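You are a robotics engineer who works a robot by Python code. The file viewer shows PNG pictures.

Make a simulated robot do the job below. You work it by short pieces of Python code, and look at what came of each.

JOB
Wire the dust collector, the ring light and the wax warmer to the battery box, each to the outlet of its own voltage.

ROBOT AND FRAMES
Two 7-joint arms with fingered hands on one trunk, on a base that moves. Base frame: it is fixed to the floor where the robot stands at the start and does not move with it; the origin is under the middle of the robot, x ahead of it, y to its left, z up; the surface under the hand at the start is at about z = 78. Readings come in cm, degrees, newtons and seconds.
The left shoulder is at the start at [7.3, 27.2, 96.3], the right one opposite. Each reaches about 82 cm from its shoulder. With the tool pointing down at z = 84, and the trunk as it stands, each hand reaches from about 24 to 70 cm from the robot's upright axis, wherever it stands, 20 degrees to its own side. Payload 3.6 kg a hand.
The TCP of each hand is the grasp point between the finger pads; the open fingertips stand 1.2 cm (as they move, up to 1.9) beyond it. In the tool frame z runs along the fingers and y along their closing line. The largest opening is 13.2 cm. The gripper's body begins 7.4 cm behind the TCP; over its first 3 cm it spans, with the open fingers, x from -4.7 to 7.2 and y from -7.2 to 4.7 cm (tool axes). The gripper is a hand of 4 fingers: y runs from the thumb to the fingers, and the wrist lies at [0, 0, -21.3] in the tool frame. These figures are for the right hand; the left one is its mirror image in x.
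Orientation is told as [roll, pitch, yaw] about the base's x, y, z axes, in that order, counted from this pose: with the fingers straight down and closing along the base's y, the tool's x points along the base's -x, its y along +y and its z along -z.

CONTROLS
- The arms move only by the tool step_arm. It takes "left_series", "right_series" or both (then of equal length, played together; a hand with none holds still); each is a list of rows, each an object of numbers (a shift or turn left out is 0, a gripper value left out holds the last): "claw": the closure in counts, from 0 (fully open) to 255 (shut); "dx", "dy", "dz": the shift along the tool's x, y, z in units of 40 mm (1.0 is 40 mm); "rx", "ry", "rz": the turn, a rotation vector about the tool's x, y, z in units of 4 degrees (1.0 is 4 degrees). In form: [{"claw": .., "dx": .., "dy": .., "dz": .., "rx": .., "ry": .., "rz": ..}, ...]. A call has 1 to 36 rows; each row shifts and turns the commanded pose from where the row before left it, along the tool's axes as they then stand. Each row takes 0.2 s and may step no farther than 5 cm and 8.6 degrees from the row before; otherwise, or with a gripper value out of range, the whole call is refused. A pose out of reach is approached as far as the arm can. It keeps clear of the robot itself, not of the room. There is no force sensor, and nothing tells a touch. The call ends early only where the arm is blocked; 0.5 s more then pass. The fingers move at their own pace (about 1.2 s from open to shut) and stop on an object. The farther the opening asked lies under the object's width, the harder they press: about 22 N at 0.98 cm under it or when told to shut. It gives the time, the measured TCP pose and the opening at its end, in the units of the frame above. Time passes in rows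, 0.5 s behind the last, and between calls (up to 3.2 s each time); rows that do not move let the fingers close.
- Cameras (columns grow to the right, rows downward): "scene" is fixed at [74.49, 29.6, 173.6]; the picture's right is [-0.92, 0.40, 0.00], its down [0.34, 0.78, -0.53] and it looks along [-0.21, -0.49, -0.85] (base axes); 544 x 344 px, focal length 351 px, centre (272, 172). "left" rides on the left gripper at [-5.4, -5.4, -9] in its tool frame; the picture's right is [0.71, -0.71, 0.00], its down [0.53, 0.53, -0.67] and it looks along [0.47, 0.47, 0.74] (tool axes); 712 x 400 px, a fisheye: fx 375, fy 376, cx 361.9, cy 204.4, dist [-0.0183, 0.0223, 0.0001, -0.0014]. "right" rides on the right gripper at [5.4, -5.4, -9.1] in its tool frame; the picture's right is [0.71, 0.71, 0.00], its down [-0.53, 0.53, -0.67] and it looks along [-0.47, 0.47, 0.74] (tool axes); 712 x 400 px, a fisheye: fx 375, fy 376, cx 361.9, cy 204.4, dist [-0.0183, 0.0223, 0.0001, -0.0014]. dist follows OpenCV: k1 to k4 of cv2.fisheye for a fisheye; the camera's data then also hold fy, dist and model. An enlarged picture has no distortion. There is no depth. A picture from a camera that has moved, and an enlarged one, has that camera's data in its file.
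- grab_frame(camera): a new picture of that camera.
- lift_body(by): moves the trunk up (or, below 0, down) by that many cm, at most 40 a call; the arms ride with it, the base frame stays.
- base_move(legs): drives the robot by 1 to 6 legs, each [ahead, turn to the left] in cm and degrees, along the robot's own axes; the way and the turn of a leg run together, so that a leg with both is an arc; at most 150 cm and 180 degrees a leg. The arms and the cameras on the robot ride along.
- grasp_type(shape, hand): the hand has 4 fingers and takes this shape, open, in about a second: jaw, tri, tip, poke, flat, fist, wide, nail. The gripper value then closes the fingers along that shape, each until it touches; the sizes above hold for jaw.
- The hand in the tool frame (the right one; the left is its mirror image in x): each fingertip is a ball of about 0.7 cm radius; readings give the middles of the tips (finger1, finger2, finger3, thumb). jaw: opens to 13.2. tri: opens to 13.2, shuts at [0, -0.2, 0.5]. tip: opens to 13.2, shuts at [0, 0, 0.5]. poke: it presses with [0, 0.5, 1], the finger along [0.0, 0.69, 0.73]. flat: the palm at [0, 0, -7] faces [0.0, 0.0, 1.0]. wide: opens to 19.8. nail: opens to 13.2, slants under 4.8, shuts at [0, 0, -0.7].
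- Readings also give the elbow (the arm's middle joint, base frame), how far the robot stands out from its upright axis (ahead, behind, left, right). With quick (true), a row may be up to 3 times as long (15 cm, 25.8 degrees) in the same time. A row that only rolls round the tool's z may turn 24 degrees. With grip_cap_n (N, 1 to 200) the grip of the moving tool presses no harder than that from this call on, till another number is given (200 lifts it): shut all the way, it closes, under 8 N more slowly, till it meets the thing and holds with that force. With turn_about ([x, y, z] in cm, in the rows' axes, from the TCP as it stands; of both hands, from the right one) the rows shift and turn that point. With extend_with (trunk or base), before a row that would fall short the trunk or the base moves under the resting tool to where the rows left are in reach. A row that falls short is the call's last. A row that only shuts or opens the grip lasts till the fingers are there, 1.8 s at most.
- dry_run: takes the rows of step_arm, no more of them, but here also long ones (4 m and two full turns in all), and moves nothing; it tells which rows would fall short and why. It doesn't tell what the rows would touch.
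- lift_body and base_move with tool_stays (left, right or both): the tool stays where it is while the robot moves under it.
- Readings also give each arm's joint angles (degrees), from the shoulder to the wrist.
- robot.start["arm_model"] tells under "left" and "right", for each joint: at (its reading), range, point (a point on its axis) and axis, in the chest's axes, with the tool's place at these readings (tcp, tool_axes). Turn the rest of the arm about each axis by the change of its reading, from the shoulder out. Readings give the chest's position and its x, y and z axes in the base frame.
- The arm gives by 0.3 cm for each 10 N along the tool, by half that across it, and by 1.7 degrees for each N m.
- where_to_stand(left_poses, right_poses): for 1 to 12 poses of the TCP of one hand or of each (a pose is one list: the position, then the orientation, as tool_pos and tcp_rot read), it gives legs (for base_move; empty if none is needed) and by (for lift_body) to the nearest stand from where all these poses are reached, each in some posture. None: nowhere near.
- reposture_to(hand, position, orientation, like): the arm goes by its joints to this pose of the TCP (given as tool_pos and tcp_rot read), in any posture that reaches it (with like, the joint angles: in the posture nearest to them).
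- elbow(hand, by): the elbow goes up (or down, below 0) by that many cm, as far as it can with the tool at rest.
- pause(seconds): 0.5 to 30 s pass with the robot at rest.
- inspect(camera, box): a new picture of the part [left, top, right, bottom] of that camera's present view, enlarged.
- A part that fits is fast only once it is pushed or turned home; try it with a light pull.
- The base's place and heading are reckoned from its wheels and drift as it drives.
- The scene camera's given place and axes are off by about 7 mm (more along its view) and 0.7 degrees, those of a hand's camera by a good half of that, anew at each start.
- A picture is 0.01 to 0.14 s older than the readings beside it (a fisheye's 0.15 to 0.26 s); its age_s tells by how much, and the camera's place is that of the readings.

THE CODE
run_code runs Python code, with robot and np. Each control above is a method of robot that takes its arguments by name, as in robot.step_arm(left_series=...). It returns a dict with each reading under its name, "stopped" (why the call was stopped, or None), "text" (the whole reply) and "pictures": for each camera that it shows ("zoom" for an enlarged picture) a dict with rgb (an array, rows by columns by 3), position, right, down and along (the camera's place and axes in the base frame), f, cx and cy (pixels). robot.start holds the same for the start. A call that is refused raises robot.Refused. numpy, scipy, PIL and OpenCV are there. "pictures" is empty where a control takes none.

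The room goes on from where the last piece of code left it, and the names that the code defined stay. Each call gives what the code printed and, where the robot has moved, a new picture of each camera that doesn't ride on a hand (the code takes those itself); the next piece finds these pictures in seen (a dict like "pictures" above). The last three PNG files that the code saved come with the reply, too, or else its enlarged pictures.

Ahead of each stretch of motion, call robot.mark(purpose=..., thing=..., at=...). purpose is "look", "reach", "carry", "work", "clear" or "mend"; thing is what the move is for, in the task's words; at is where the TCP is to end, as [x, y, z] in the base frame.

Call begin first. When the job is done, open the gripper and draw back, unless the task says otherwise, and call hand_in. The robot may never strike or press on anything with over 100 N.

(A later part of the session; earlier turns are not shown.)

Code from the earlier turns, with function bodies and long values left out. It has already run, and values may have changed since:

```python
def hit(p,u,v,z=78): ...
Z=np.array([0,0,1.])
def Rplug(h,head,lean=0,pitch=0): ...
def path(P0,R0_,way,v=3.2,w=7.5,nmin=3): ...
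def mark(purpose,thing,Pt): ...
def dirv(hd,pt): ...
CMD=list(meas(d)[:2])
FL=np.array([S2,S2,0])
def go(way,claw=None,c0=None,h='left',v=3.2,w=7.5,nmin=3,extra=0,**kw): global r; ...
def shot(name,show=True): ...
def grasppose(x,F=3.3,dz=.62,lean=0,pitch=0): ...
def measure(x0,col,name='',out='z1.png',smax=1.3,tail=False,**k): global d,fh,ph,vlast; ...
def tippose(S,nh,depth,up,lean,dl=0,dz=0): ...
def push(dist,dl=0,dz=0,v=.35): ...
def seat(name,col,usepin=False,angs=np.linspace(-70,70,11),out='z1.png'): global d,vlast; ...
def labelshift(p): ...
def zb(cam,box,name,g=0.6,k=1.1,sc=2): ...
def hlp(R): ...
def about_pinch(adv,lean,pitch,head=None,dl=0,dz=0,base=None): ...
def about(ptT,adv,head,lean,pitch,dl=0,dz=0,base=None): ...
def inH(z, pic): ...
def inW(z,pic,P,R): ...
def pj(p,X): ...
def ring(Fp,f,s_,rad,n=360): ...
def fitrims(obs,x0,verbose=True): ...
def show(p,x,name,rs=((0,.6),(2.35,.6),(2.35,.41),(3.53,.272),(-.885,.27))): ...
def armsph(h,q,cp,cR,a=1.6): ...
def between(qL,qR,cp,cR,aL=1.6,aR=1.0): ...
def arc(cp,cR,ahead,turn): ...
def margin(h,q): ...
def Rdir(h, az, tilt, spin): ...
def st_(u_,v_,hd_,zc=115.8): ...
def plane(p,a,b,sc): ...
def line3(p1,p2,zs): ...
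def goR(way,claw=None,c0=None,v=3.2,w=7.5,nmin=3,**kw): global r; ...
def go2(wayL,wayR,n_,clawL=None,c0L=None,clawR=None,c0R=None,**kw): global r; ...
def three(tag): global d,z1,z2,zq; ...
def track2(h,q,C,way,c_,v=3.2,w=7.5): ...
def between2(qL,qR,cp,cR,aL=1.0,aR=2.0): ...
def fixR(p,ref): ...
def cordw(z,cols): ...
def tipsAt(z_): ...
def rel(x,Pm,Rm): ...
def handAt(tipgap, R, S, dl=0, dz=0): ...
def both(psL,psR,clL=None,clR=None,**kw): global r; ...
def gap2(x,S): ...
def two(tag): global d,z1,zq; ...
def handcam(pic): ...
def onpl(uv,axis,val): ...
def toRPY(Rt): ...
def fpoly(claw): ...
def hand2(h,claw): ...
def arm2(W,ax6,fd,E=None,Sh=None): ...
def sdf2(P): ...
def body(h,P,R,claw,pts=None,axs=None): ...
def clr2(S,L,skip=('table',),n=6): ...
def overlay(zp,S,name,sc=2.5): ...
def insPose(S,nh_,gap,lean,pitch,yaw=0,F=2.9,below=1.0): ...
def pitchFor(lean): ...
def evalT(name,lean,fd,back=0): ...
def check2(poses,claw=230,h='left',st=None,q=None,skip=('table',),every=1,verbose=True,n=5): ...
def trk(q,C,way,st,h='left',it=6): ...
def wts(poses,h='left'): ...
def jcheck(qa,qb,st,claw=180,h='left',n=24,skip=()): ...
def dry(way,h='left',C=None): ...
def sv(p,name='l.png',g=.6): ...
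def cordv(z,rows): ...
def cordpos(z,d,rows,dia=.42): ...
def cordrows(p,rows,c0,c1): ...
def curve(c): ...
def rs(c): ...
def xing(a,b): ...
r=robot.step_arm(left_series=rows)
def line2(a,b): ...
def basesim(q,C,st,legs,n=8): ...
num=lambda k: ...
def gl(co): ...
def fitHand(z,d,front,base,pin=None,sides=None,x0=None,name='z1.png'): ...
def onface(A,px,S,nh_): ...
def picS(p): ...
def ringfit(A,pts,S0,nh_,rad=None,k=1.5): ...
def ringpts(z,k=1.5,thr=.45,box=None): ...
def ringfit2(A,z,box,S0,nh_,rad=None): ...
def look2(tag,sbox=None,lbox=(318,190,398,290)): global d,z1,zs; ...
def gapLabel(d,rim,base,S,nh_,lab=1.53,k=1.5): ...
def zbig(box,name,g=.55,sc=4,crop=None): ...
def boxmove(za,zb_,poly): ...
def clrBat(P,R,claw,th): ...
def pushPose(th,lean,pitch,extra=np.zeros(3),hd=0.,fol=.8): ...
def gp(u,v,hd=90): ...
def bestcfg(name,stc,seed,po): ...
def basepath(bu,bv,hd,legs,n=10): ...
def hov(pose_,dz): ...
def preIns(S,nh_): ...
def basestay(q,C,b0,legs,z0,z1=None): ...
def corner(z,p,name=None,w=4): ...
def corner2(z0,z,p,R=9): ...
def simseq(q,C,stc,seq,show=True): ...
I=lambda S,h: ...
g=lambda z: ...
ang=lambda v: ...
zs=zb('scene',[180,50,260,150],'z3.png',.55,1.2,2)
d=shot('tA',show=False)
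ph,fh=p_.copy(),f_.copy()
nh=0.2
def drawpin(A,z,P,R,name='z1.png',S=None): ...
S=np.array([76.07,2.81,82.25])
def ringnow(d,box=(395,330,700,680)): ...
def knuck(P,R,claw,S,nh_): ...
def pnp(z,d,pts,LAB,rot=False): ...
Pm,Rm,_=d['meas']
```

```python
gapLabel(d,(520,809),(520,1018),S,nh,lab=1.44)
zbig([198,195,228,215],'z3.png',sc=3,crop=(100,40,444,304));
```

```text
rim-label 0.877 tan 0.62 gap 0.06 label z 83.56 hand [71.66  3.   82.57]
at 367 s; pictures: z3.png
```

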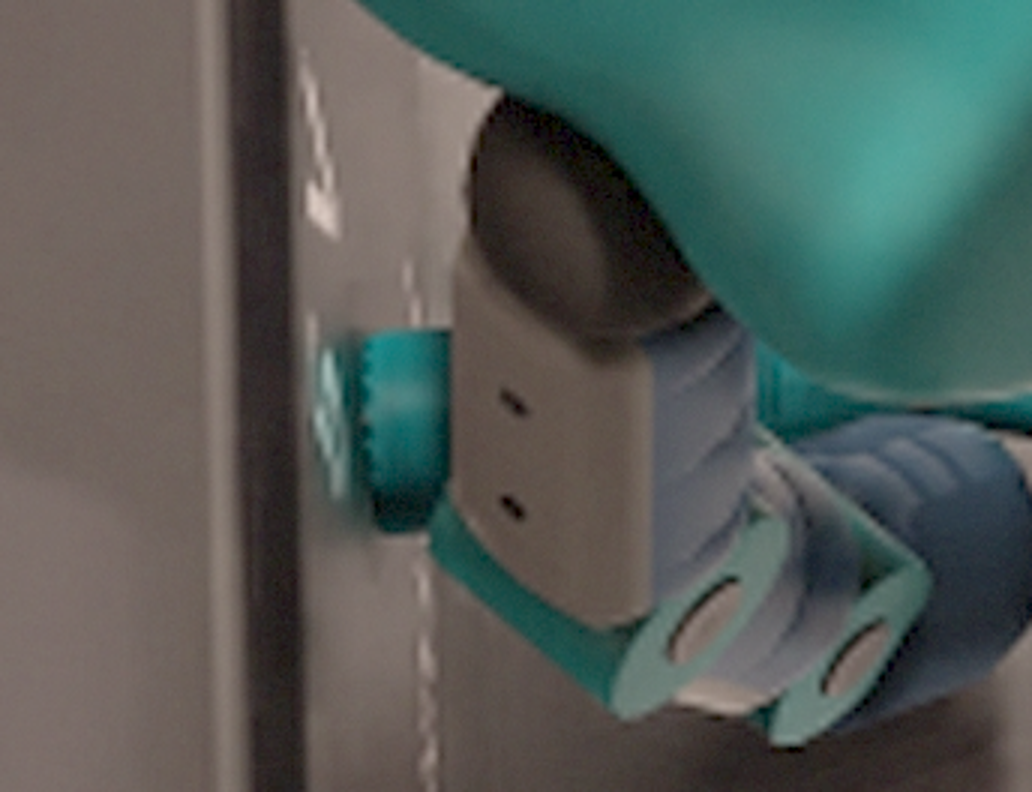

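```python
Rr_=Rplug('left',0.2,0,-6)
go([(np.array([72.9,2.88,82.95]),Rr_)],v=.6)
mark('clear','teal plug in the ring light',np.array([70.8,2.0,87.5]))
go([(np.array([71.9,2.88,82.8]),Rr_)],v=.6,nmin=2)
go([(np.array([71.8,2.88,82.8]),Rr_)],claw=212,c0=220,nmin=2)
way=[(np.array([71.5,2.88,84.6]),Rplug('left',0,0,-5)),(np.array([70.6,2.0,87.3]),Rplug('left',4,0,-3))]
qs,w,em,mg=check2(path(*CMD,way,v=1.5),212)
go(way,v=1.5)
look2('ring13',[180,90,260,230]);sv(d['pic'],'a.png')
zbig([198,195,228,215],'z1.png',sc=3,crop=(100,40,444,304));
```

```text
t 368.4 stopped None P [71.96  2.91 82.83] head 0.0 nose-up 5.1 up [-0.09  0.    1.  ] w 0.62 q [-15.4, 92.2, -58.7, 107.8, 39.3, -25.6, 93.8] elbow [ 74.3  11.4 131.7]
  cmd [72.9   2.88 82.95] read-cmd [[-0.94, 0.03, -0.12], [-0.82, 0.15, -0.15]] rot [-0.2   0.83 -0.17]
t 369.4 stopped None P [71.83  3.05 82.59] head -0.0 nose-up 6.1 up [-0.11 -0.    0.99] w 0.6 q [-15.9, 91.7, -57.9, 108.5, 37.6, -27.4, 95.2] elbow [ 74.4  11.8 131.1]
  cmd [71.9   2.88 82.8 ] read-cmd [[-0.07, 0.17, -0.21], [0.0, 0.1, -0.09]] rot [-0.03 -0.02 -0.2 ]
t 371.1 stopped None P [71.96  2.87 82.63] head -0.0 nose-up 6.1 up [-0.11 -0.    0.99] w 2.24 q [-14.5, 91.6, -59.7, 108.4, 36.6, -27.3, 96.5] elbow [ 74.2  11.5 131.5]
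  cmd [71.8   2.88 82.8 ] read-cmd [[0.16, -0.01, -0.17], [0.06, 0.2, -0.16]] rot [-0.03 -0.06 -0.16]
rows 6 ikerr 0.01 margin 28 q [-14. 101. -59. 116.  45. -25.  97.] j4 min/max 109.0 116.0 elbow [ 74.  10. 136.] [(0.66, ('ringb', 'knuck'), 0), (0.67, ('ringb', 'fing'), 0), (3.04, ('poster', 'cam'), 5), (4.23, ('poster', 'wrist'), 0), (4.28, ('wax', 'knuck'), 0)]
t 372.7 stopped None P [70.56  2.08 87.06] head 3.7 nose-up 3.1 up [-0.05 -0.01  1.  ] w 2.24 q [-14.4, 100.4, -58.9, 116.0, 44.3, -24.6, 97.5] elbow [ 74.3  10.2 136. ]
  cmd [70.6  2.  87.3] read-cmd [[-0.04, 0.08, -0.24], [0.08, 0.13, -0.14]] rot [ 0.03 -0.1  -0.31]
  cam-cmd [ 0.1  -0.02 -0.27]
[[-1.8, 0.02, 0.58], [0.02, 1.78, 0.51], [1.75, 0.0, 0.51], [0.04, -1.77, 0.49]]
at 373 s; pictures: scene, z3.png, a.png, z1.png
```

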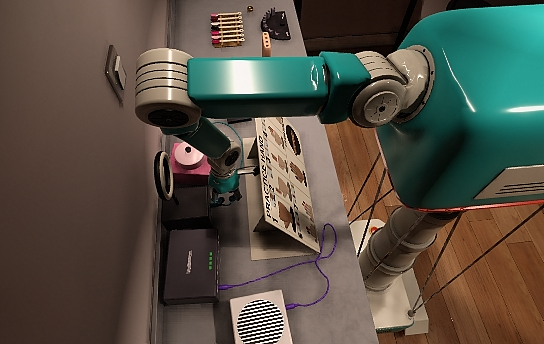

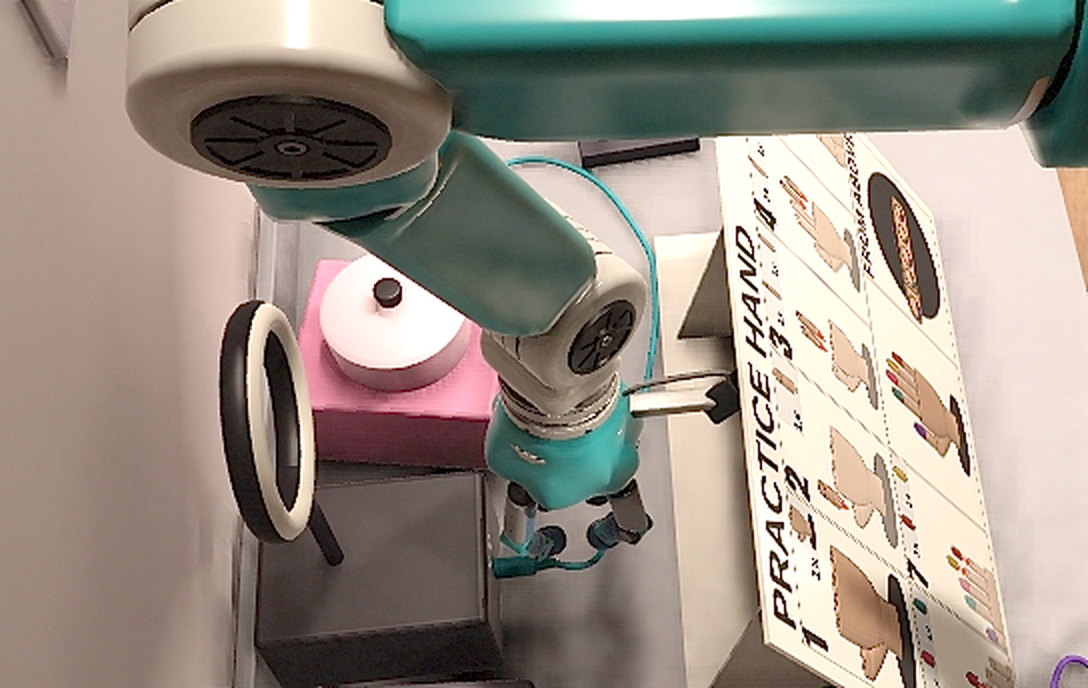

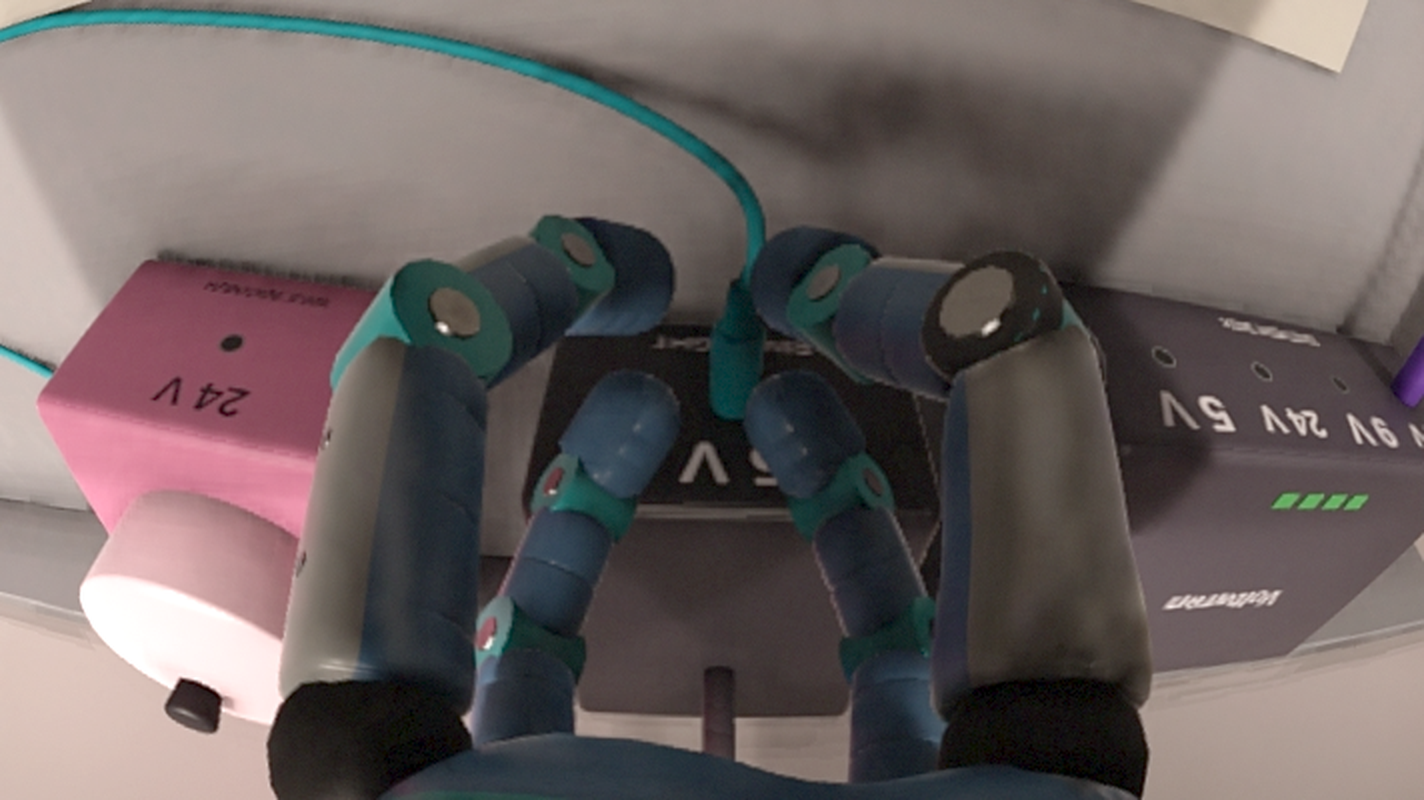

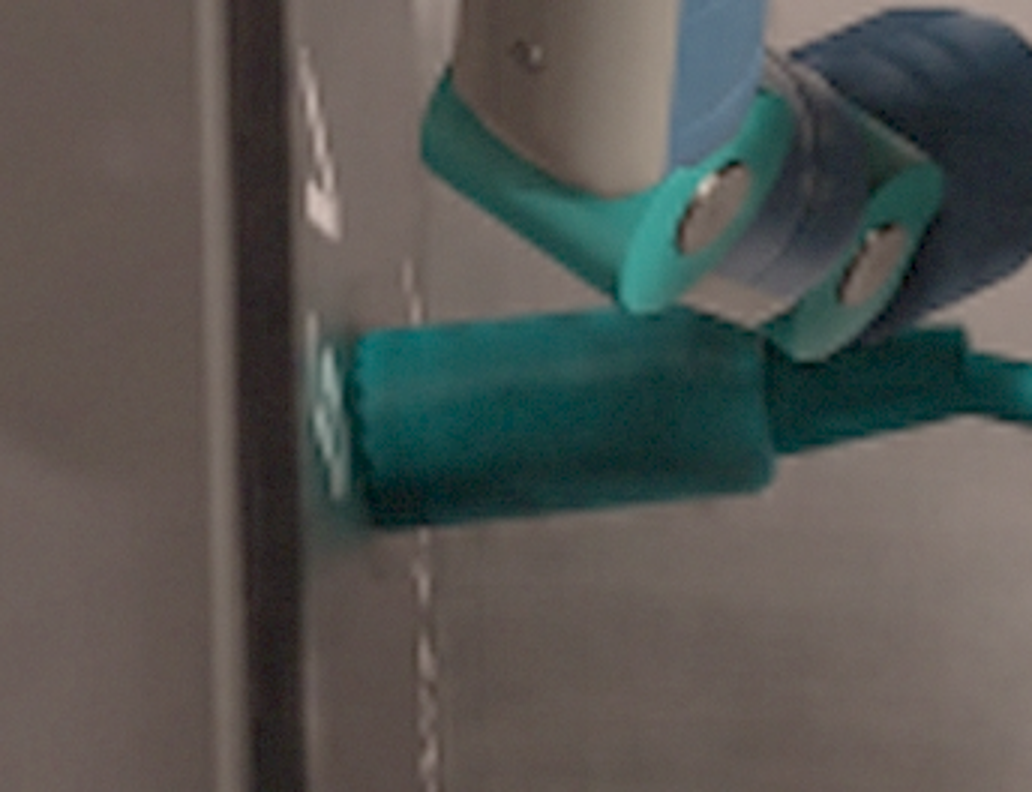

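```python
v_=d['v']
print([hit(v_,a/2,b/2,79.1).round(1) for a,b in[(2,350),(50,371),(2,35),(200,20),(400,40)]])
pz=picS(zs)
print([hit(pz,a/2,b/2,79.1).round(1) for a,b in[(510,162),(545,160),(600,185),(645,240),(657,300),(650,380)]])
zl_=zb('left',[0,100,120,220],'z1.png',.6,1.1,1.2)
zs2=zb('scene',[175,105,255,150],'z3.png',.6,1.1,2)
```

```text
[array([ 77.9, -27.3,  79.1]), array([ 79.1, -24.7,  79.1]), array([ 65.6, -19. ,  79.1]), array([ 66.6, -11.2,  79.1]), array([67.8, -5.6, 79.1])]
[array([ 74.5, -30.8,  79.1]), array([ 72.1, -30.7,  79.1]), array([ 68.3, -28. ,  79.1]), array([ 65.4, -22.8,  79.1]), array([ 64.9, -17.6,  79.1]), array([ 65.8, -11.3,  79.1])]
at 373 s; pictures: z1.png, z3.png
```

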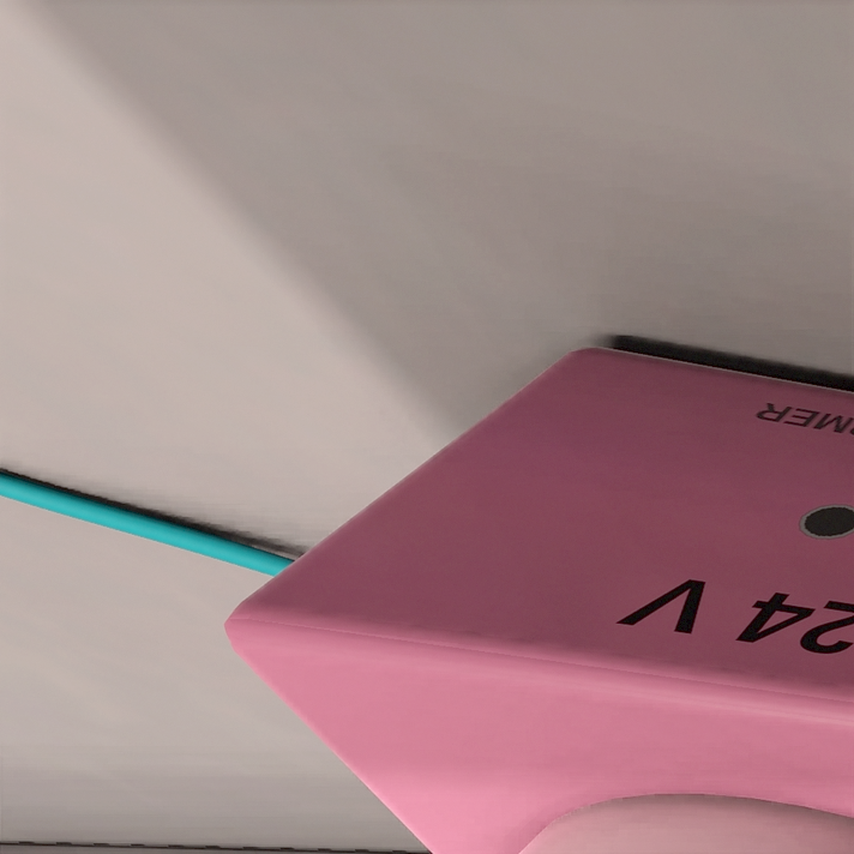

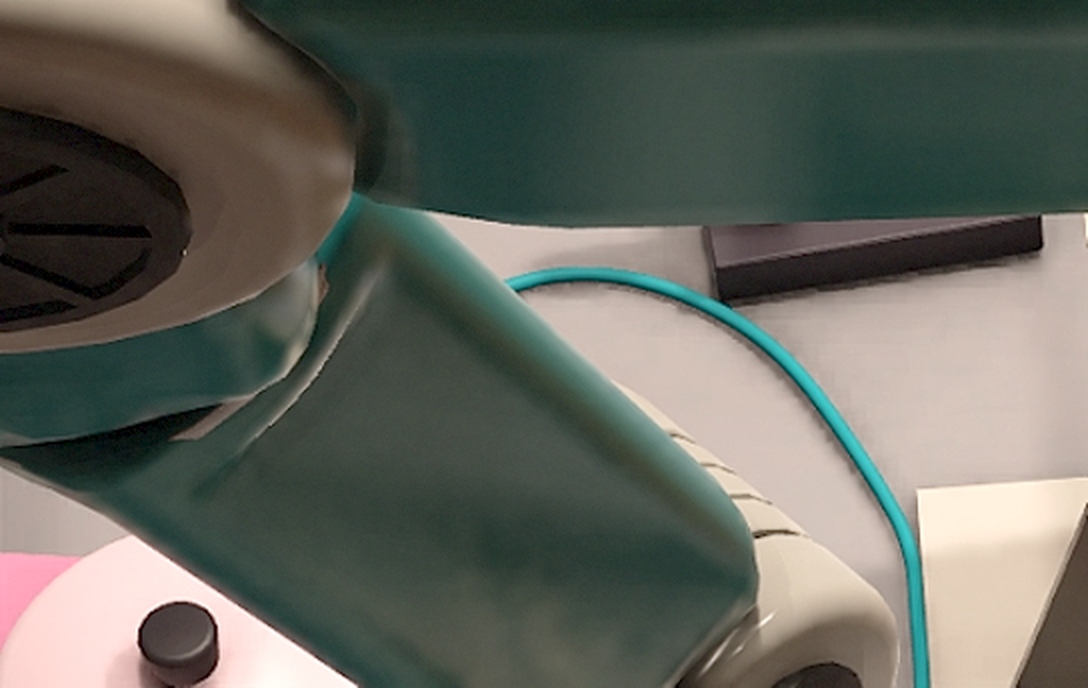

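```python
xB=np.array([80.7,-20.6,79.5,68,0]);G=grasppose(xB,F=3.05,dz=.5,pitch=-1)
way=[(np.array([69.0,-9,88.5]),Rplug('left',33,0,0)),(np.array([71.5,-20.5,88.8]),Rplug('left',58,0,0)),(G[0]+[-.6,-1.0,7.3],G[1])]
ps=path(*CMD,way);qs,w,em,mg=check2(ps,192,n=6);print(qs[:,5].max())
check2(path(*ps[-1],[G]),192,q=qs[-1])
assert w[0][0]>1.5 and em<.3
mark('reach','teal cord (second plug)',G[0])
go(way,claw=192,c0=212)
print('reach' in r['text'])
d=shot('tB',show=False);sv(d['pic'],'a.png')
```

```text
rows 13 ikerr 0.0 margin 28 q [ 23.  71. -48.  61.  87. -61. 102.] j4 min/max 61.0 116.0 elbow [ 71.  -1. 123.] [(2.02, ('poster', 'cam'), 2), (2.42, ('wax', 'fing'), 6), (2.47, ('pot', 'knuck'), 5), (2.53, ('pot', 'fing'), 5), (2.54, ('strutR', 'cam'), 4), (2.9, ('ringb', 'fing'), 0)]
-25.937768915680863
rows 5 ikerr 0.0 margin 40 q [ 24.  59. -49.  42.  87. -56.  92.] j4 min/max 42.0 59.0 elbow [ 68.  -3. 118.] [(1.8, ('wax', 'knuck'), 4), (2.05, ('wax', 'fing'), 4), (3.17, ('pot', 'knuck'), 3), (3.4, ('pot', 'fing'), 3), (3.41, ('pot', 'palm'), 4)]
t 375.7 stopped None P [ 78.83 -24.41  87.02] head 67.8 nose-up 1.0 up [-0.   -0.02  1.  ] w 3.14 q [22.9, 71.8, -48.5, 61.8, 86.9, -60.8, 102.6] elbow [ 71.5  -0.7 123.1]
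  cmd [ 78.95 -24.44  87.28] read-cmd [[-0.13, 0.03, -0.26], [0.05, 0.05, 0.16]] rot [-0.08  0.08 -0.12]
False
  cam-cmd [-0.01  0.03 -0.08]
at 376 s; pictures: scene, a.png
```

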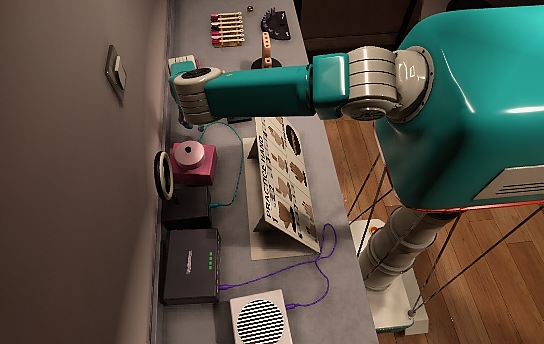

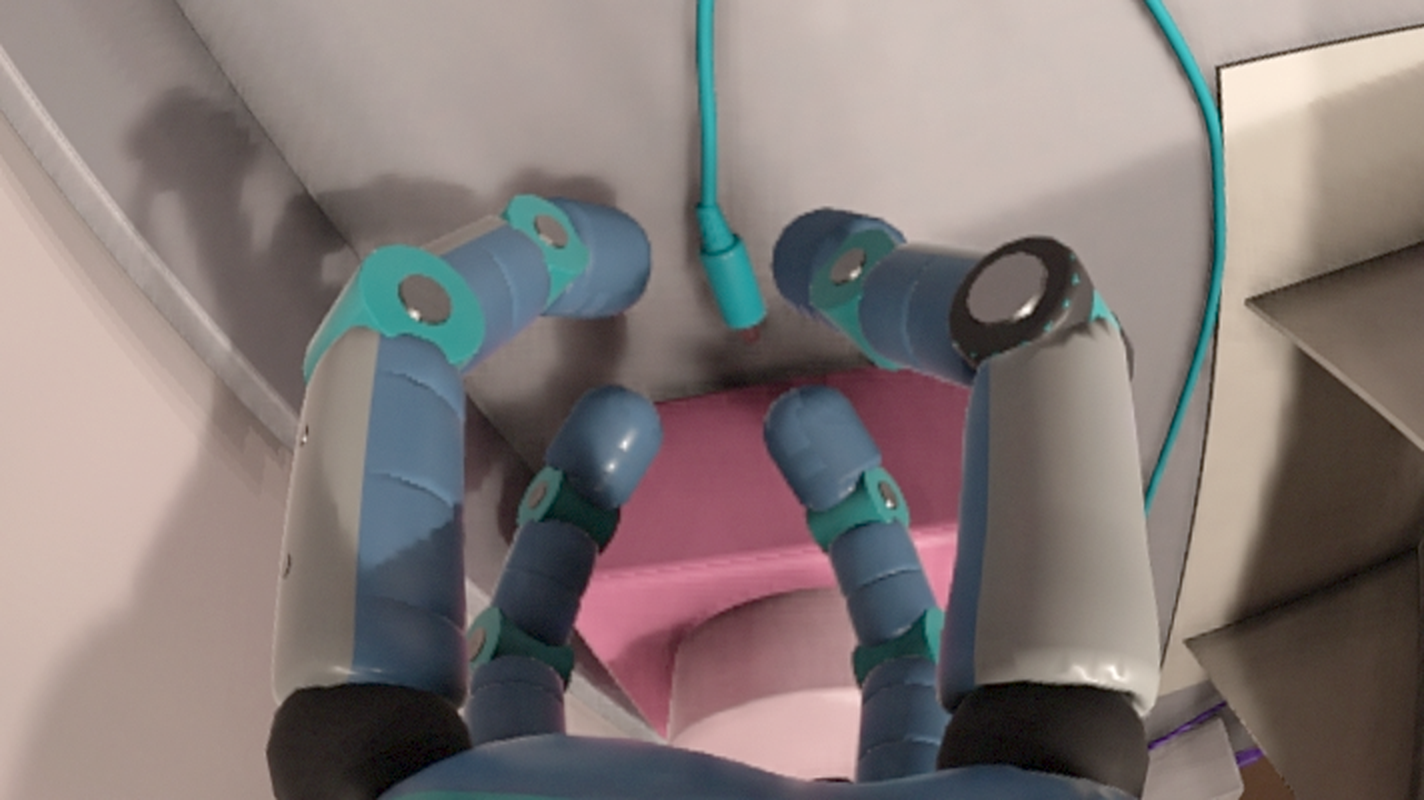

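```python
v_=d['v'];a=hit(v_,746/2,320/2,79.5);b=hit(v_,722/2,248/2,79.5);print(a,b,ang(a-b))
print('wax side',[hit(v_,a_/2,b_/2,78.9).round(2) for a_,b_ in[(660,403),(870,368)]],[hit(v_,a_/2,b_/2,85.55).round(2) for a_,b_ in[(590,580),(950,528)]])
x=measure(np.r_[a,ang(a-b),0],'teal','tB1',smax=2.1,tail=True)
```

```text
[ 79.91 -19.78  79.5 ] [ 79.65 -22.15  79.5 ] 83.93544934370081
wax side [array([ 83.66, -17.4 ,  78.9 ]), array([ 77.19, -16.28,  78.9 ])] [array([ 84.97, -18.01,  85.55]), array([ 76.12, -16.56,  85.55])]
  cam-cmd [-0.01  0.03 -0.08]
fit [ 79.8  -20.16  79.82  84.58  -0.97] n 55 med 0.03 inl 0.98
in hand: F 4.15 left 0.82 below TCP 7.54  yaw 16.6 nose-up -1.9
at 376 s; pictures: z1.png
```

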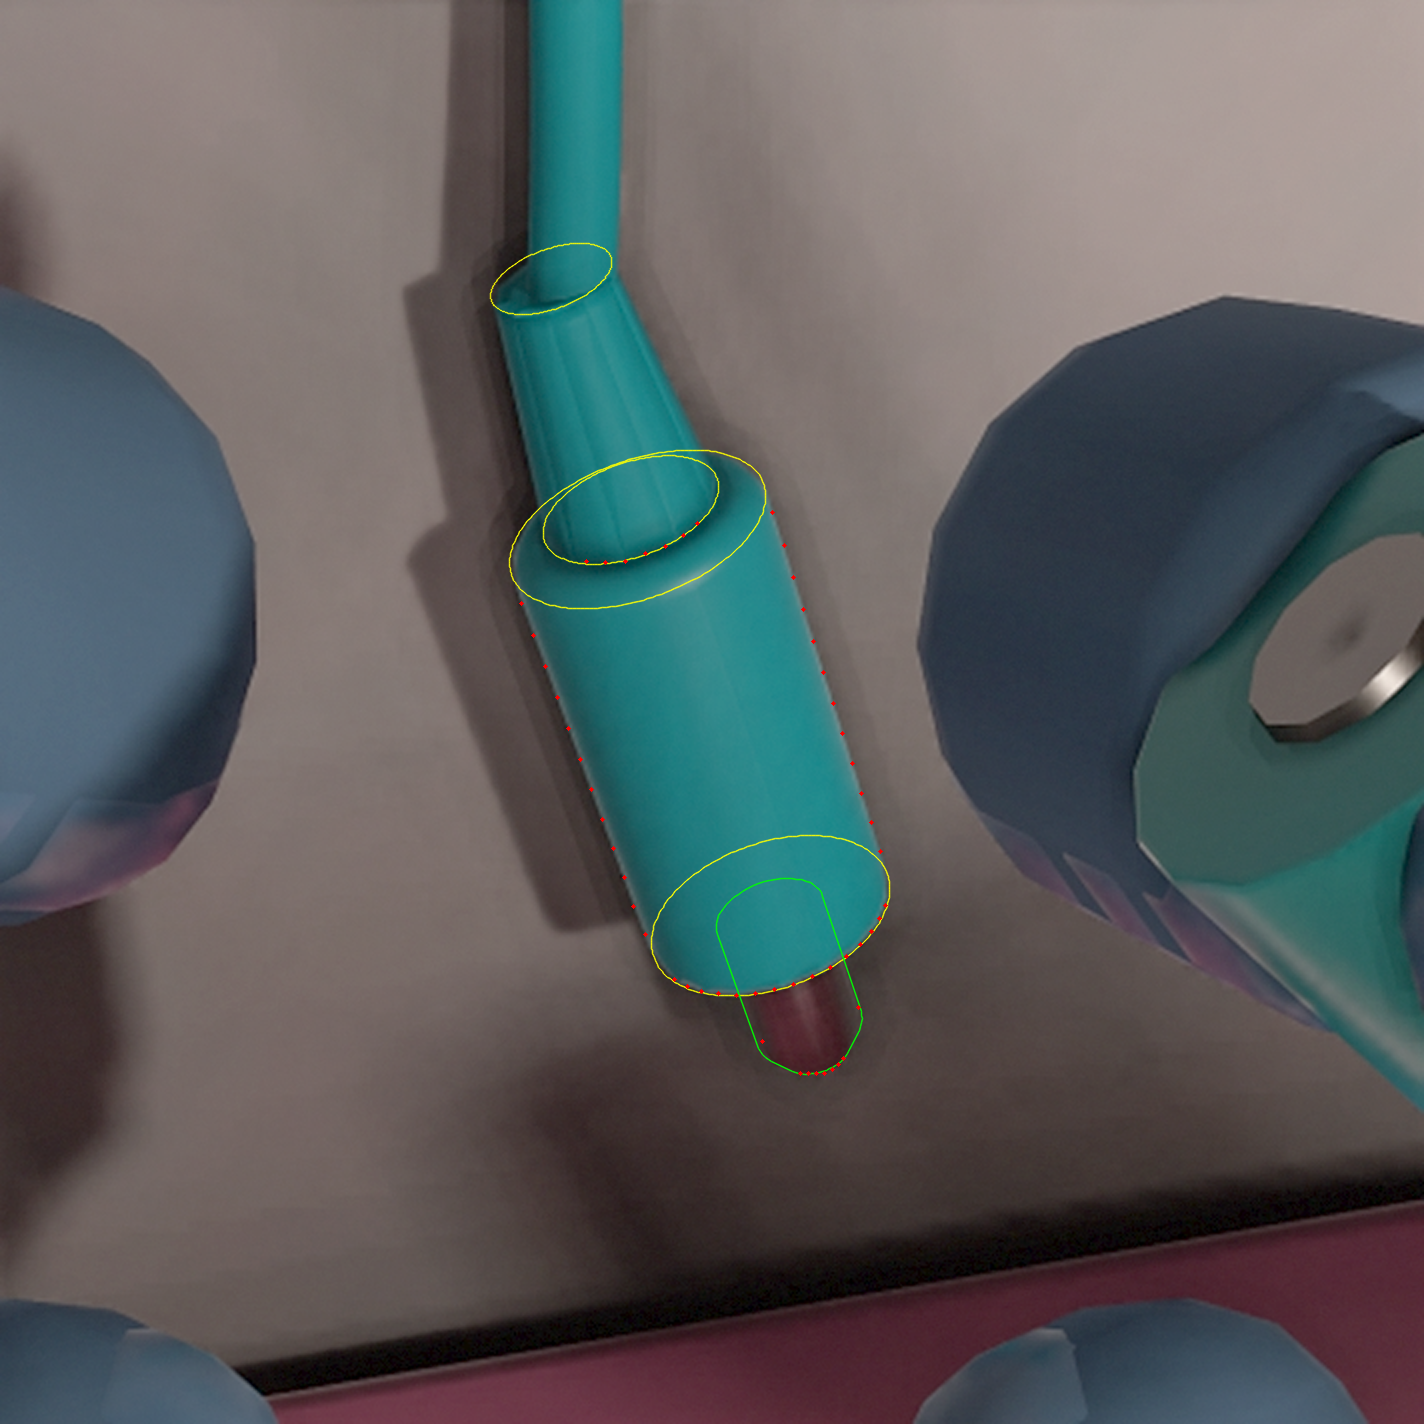

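```python
xx=np.array([79.8,-20.16,79.5,84.6,0])
G=grasppose(xx,F=3.05,dz=.5,pitch=-1)
way=[(G[0]+[0,-.1,3.5],G[1]),(G[0]+[0,0,.65],G[1])]
qs,w,em,mg=check2(path(*CMD,way,v=1.8),192)
assert w[0][0]>1 and em<.3
go(way,v=1.8)
x=measure(xx,'teal','tB2',smax=2.1,tail=True)
print(r['left_fingertips'],'reach' in r['text'])
```

```text
rows 6 ikerr 0.01 margin 44 q [ 23.  61. -49.  46.  87. -56. 110.] j4 min/max 46.0 61.0 elbow [ 69.  -2. 118.] [(1.91, ('wax', 'knuck'), 4), (2.18, ('wax', 'fing'), 4), (3.73, ('pot', 'knuck'), 1), (3.8, ('pot', 'palm'), 5), (3.99, ('pot', 'fing'), 1)]
t 377.4 stopped None P [ 79.62 -23.13  80.5 ] head 84.4 nose-up 1.1 up [-0.   -0.02  1.  ] w 3.14 q [22.8, 61.3, -48.3, 45.5, 86.5, -56.6, 109.4] elbow [ 68.4  -2.2 118.4]
  cmd [ 79.51 -23.2   80.63] read-cmd [[0.11, 0.08, -0.13], [0.17, 0.13, 0.1]] rot [ 0.06  0.05 -0.13]
  cam-cmd [ 0.08  0.01 -0.09]
fit [ 79.69 -19.98  79.46  84.47  -0.44] n 55 med 0.42 inl 0.95
in hand: F 3.21 left 0.13 below TCP 1.22  yaw -0.1 nose-up -1.4
[[-2.26, 0.02, 0.63], [0.01, 2.3, 0.48], [2.36, 0.0, 0.42], [0.01, -2.28, 0.62]] False
at 377 s; pictures: scene, z1.png
```

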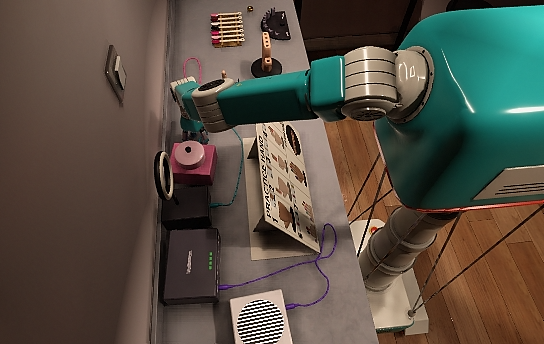

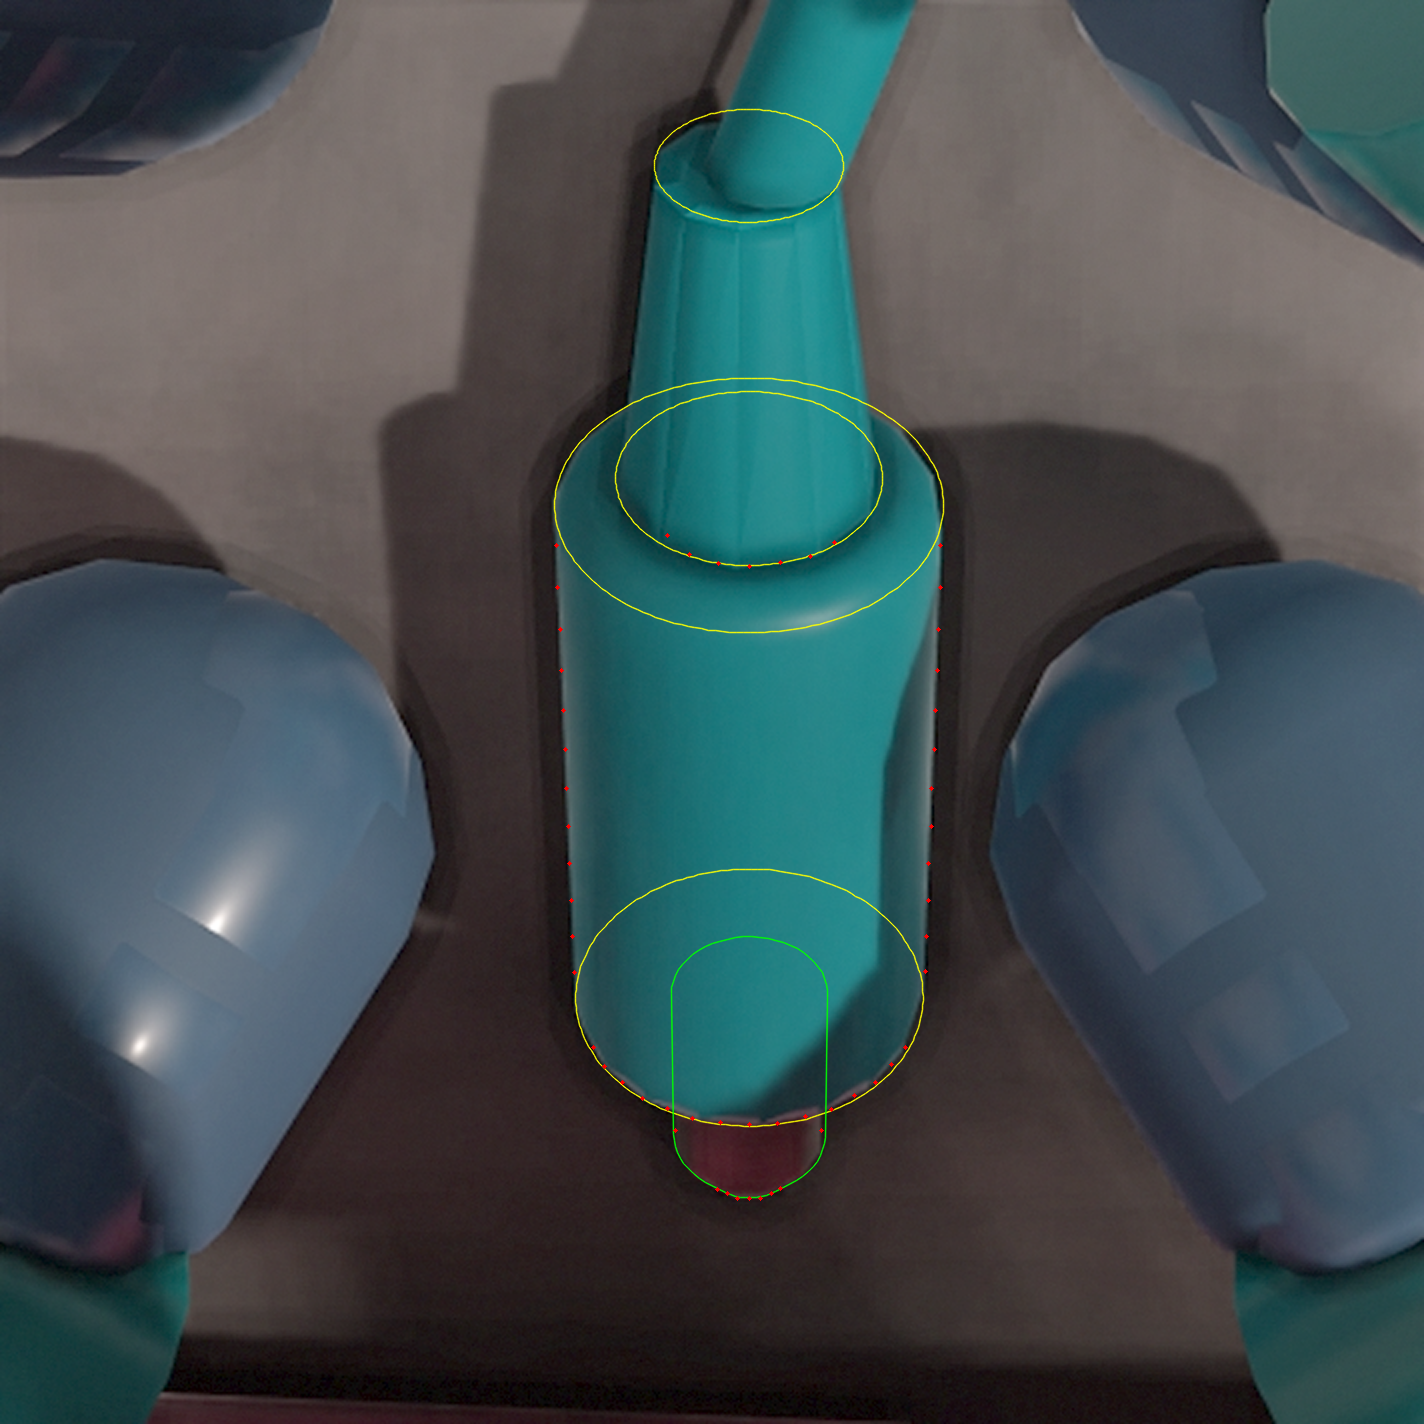

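```python
f_=dirv(84.5,0);l_=np.cross(Z,f_)
Pg=CMD[0]+.11*l_+.1*f_;Pg[2]=79.98;Rg=Rplug('left',84.5,0,-1)
go([(Pg,Rg)],v=.4)
x=measure(x,'teal','tB3',smax=2.1,tail=True,out=None);print(r['left_fingertips'])
assert abs(ph@np.cross([0,0,-1.],FL))<.12 and 2.95<ph@FL<3.25
go([(Pg,Rg)],claw=205,c0=200,nmin=1)
go([(Pg,Rg)],claw=232,c0=232,nmin=3,grip_cap_n=7)
print(r['left_fingertips'])
mark('carry','teal cord (second plug) to the 5 V outlet',np.array([69.0,14.5,83.3]))
go([(Pg+[-0.2,-0.1,2.5],Rg)],v=.8)
x=measure(np.r_[x[:3]+[-0.2,-0.1,2.2],x[3:]],'teal','tB4',smax=1.3)
print(r['left_fingertips']);sv(d['pic'],'a.png')
```

```text
t 378.6 stopped None P [ 79.42 -23.2   80.08] head 84.5 nose-up 0.7 up [-0.   -0.01  1.  ] w 3.28 q [22.7, 60.6, -48.2, 44.6, 86.4, -55.9, 108.9] elbow [ 68.4  -2.3 118.2]
  cmd [ 79.41 -23.09  79.98] read-cmd [[0.01, -0.11, 0.1], [0.2, 0.05, 0.31]] rot [-0.31  0.    0.02]
  cam-cmd [ 0.15 -0.06  0.24]
fit [ 79.72 -19.87  79.33  84.37  -0.19] n 55 med 0.45 inl 0.96
in hand: F 3.23 left 0.00 below TCP 0.71  yaw -0.1 nose-up -1.2
[[-2.21, 0.06, 0.44], [0.01, 2.3, 0.48], [2.36, 0.0, 0.42], [0.01, -2.28, 0.62]]
t 380.1 stopped None P [ 79.49 -23.24  80.09] head 84.5 nose-up 0.8 up [-0.   -0.01  1.  ] w 2.38 q [22.8, 60.6, -48.2, 44.6, 86.4, -56.1, 109.0] elbow [ 68.4  -2.5 118.1]
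  cmd [ 79.41 -23.09  79.98] read-cmd [[0.07, -0.14, 0.11], [0.15, 0.09, 0.3]] rot [-0.2   0.03  0.06]
t 381.1 stopped None P [ 79.6  -23.08  80.02] head 84.5 nose-up 0.9 up [-0.   -0.02  1.  ] w 1.5 q [22.8, 60.6, -48.3, 44.6, 86.2, -56.1, 109.1] elbow [ 68.4  -2.4 117.9]
  cmd [ 79.41 -23.09  79.98] read-cmd [[0.19, 0.01, 0.04], [0.23, 0.15, 0.25]] rot [-0.09 -0.09  0.03]
[[-0.99, -0.01, 0.29], [-0.06, 1.43, 0.55], [1.37, -0.06, 0.52], [0.04, -0.99, 0.39]]
t 382.6 stopped None P [ 79.27 -23.23  82.26] head 84.5 nose-up 1.0 up [-0.   -0.02  1.  ] w 1.51 q [21.3, 65.1, -47.7, 52.6, 85.8, -57.5, 113.7] elbow [ 69.7  -0.8 119.7]
  cmd [ 79.21 -23.19  82.48] read-cmd [[0.06, -0.04, -0.22], [0.13, 0.1, 0.16]] rot [-0.06  0.    0.06]
  cam-cmd [-0.02  0.13 -0.17]
fit [ 79.43 -20.46  81.96  79.91 -15.68] n 32 med 2.12 inl 0.44
in hand: F 2.73 left 0.05 below TCP 0.56  yaw -4.6 nose-up -16.7
[[-0.99, -0.01, 0.29], [-0.01, 1.53, 0.46], [1.44, -0.07, 0.53], [0.04, -1.16, 0.39]]
at 383 s; pictures: scene, z1.png, a.png
```

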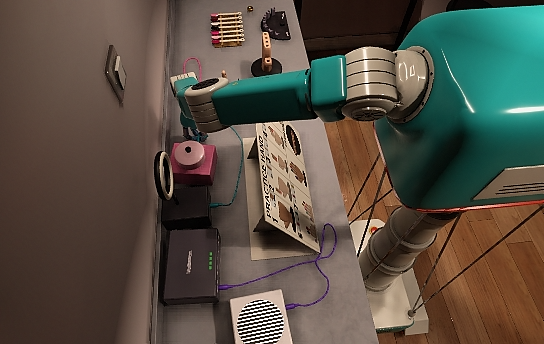

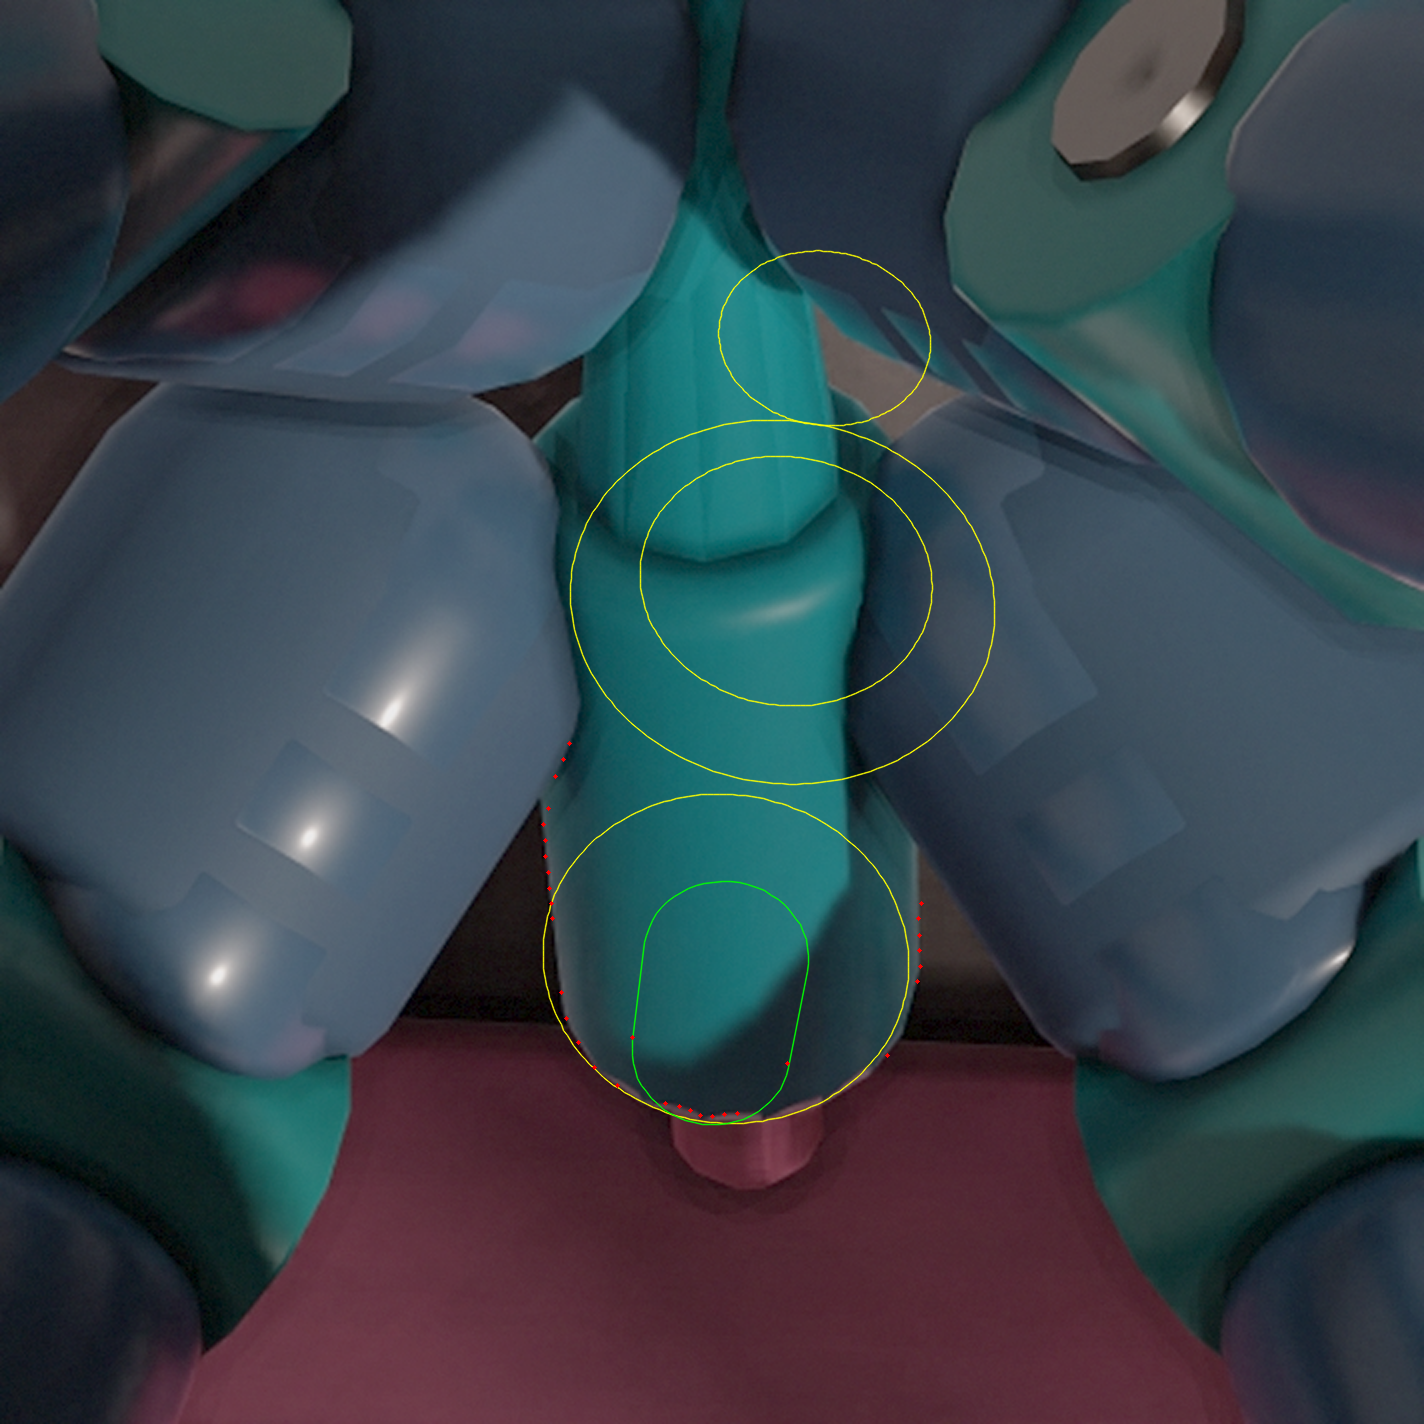

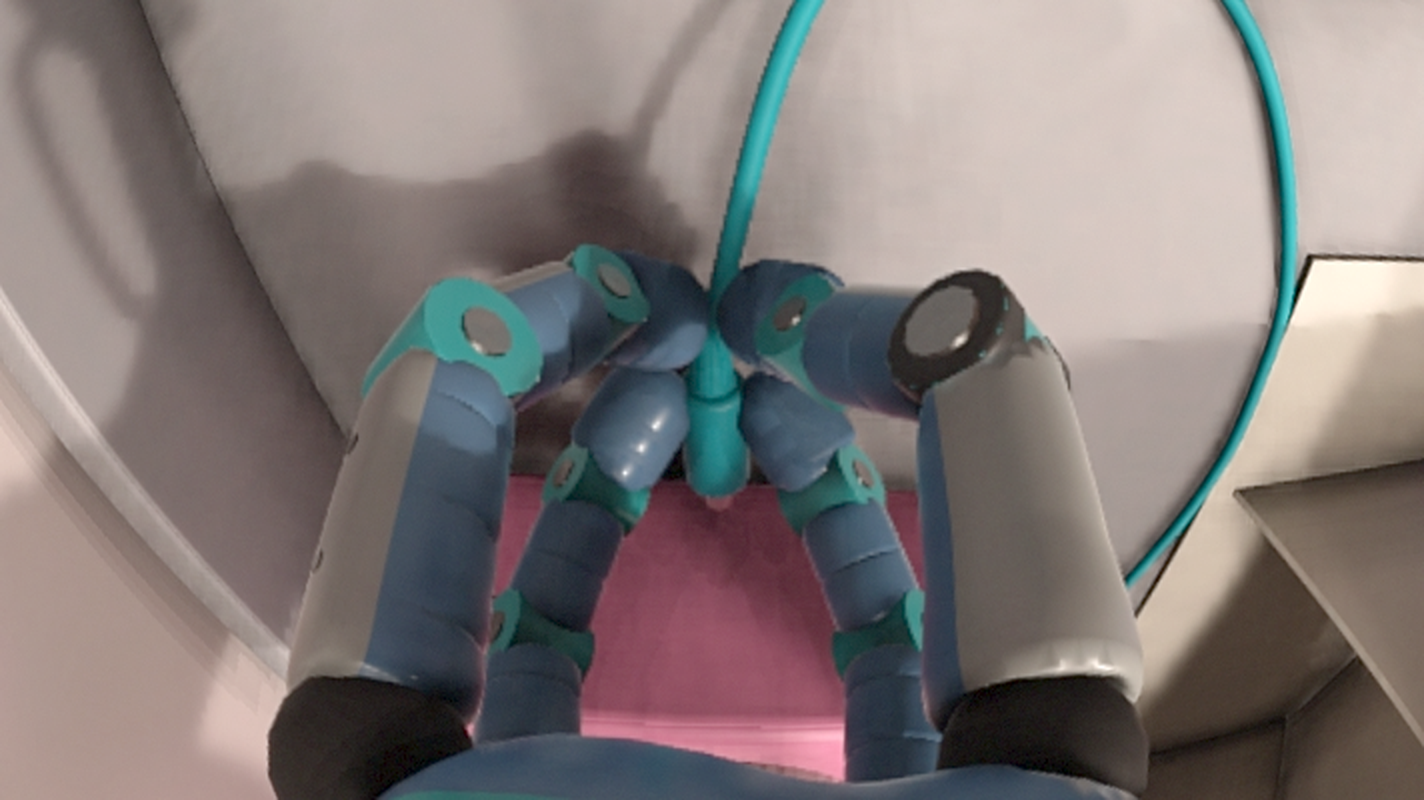

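```python
zh=zb('left',[318,160,398,260],'z2.png',g=0.5,k=1.2,sc=1.5)
```

```text
at 383 s; pictures: z2.png
```

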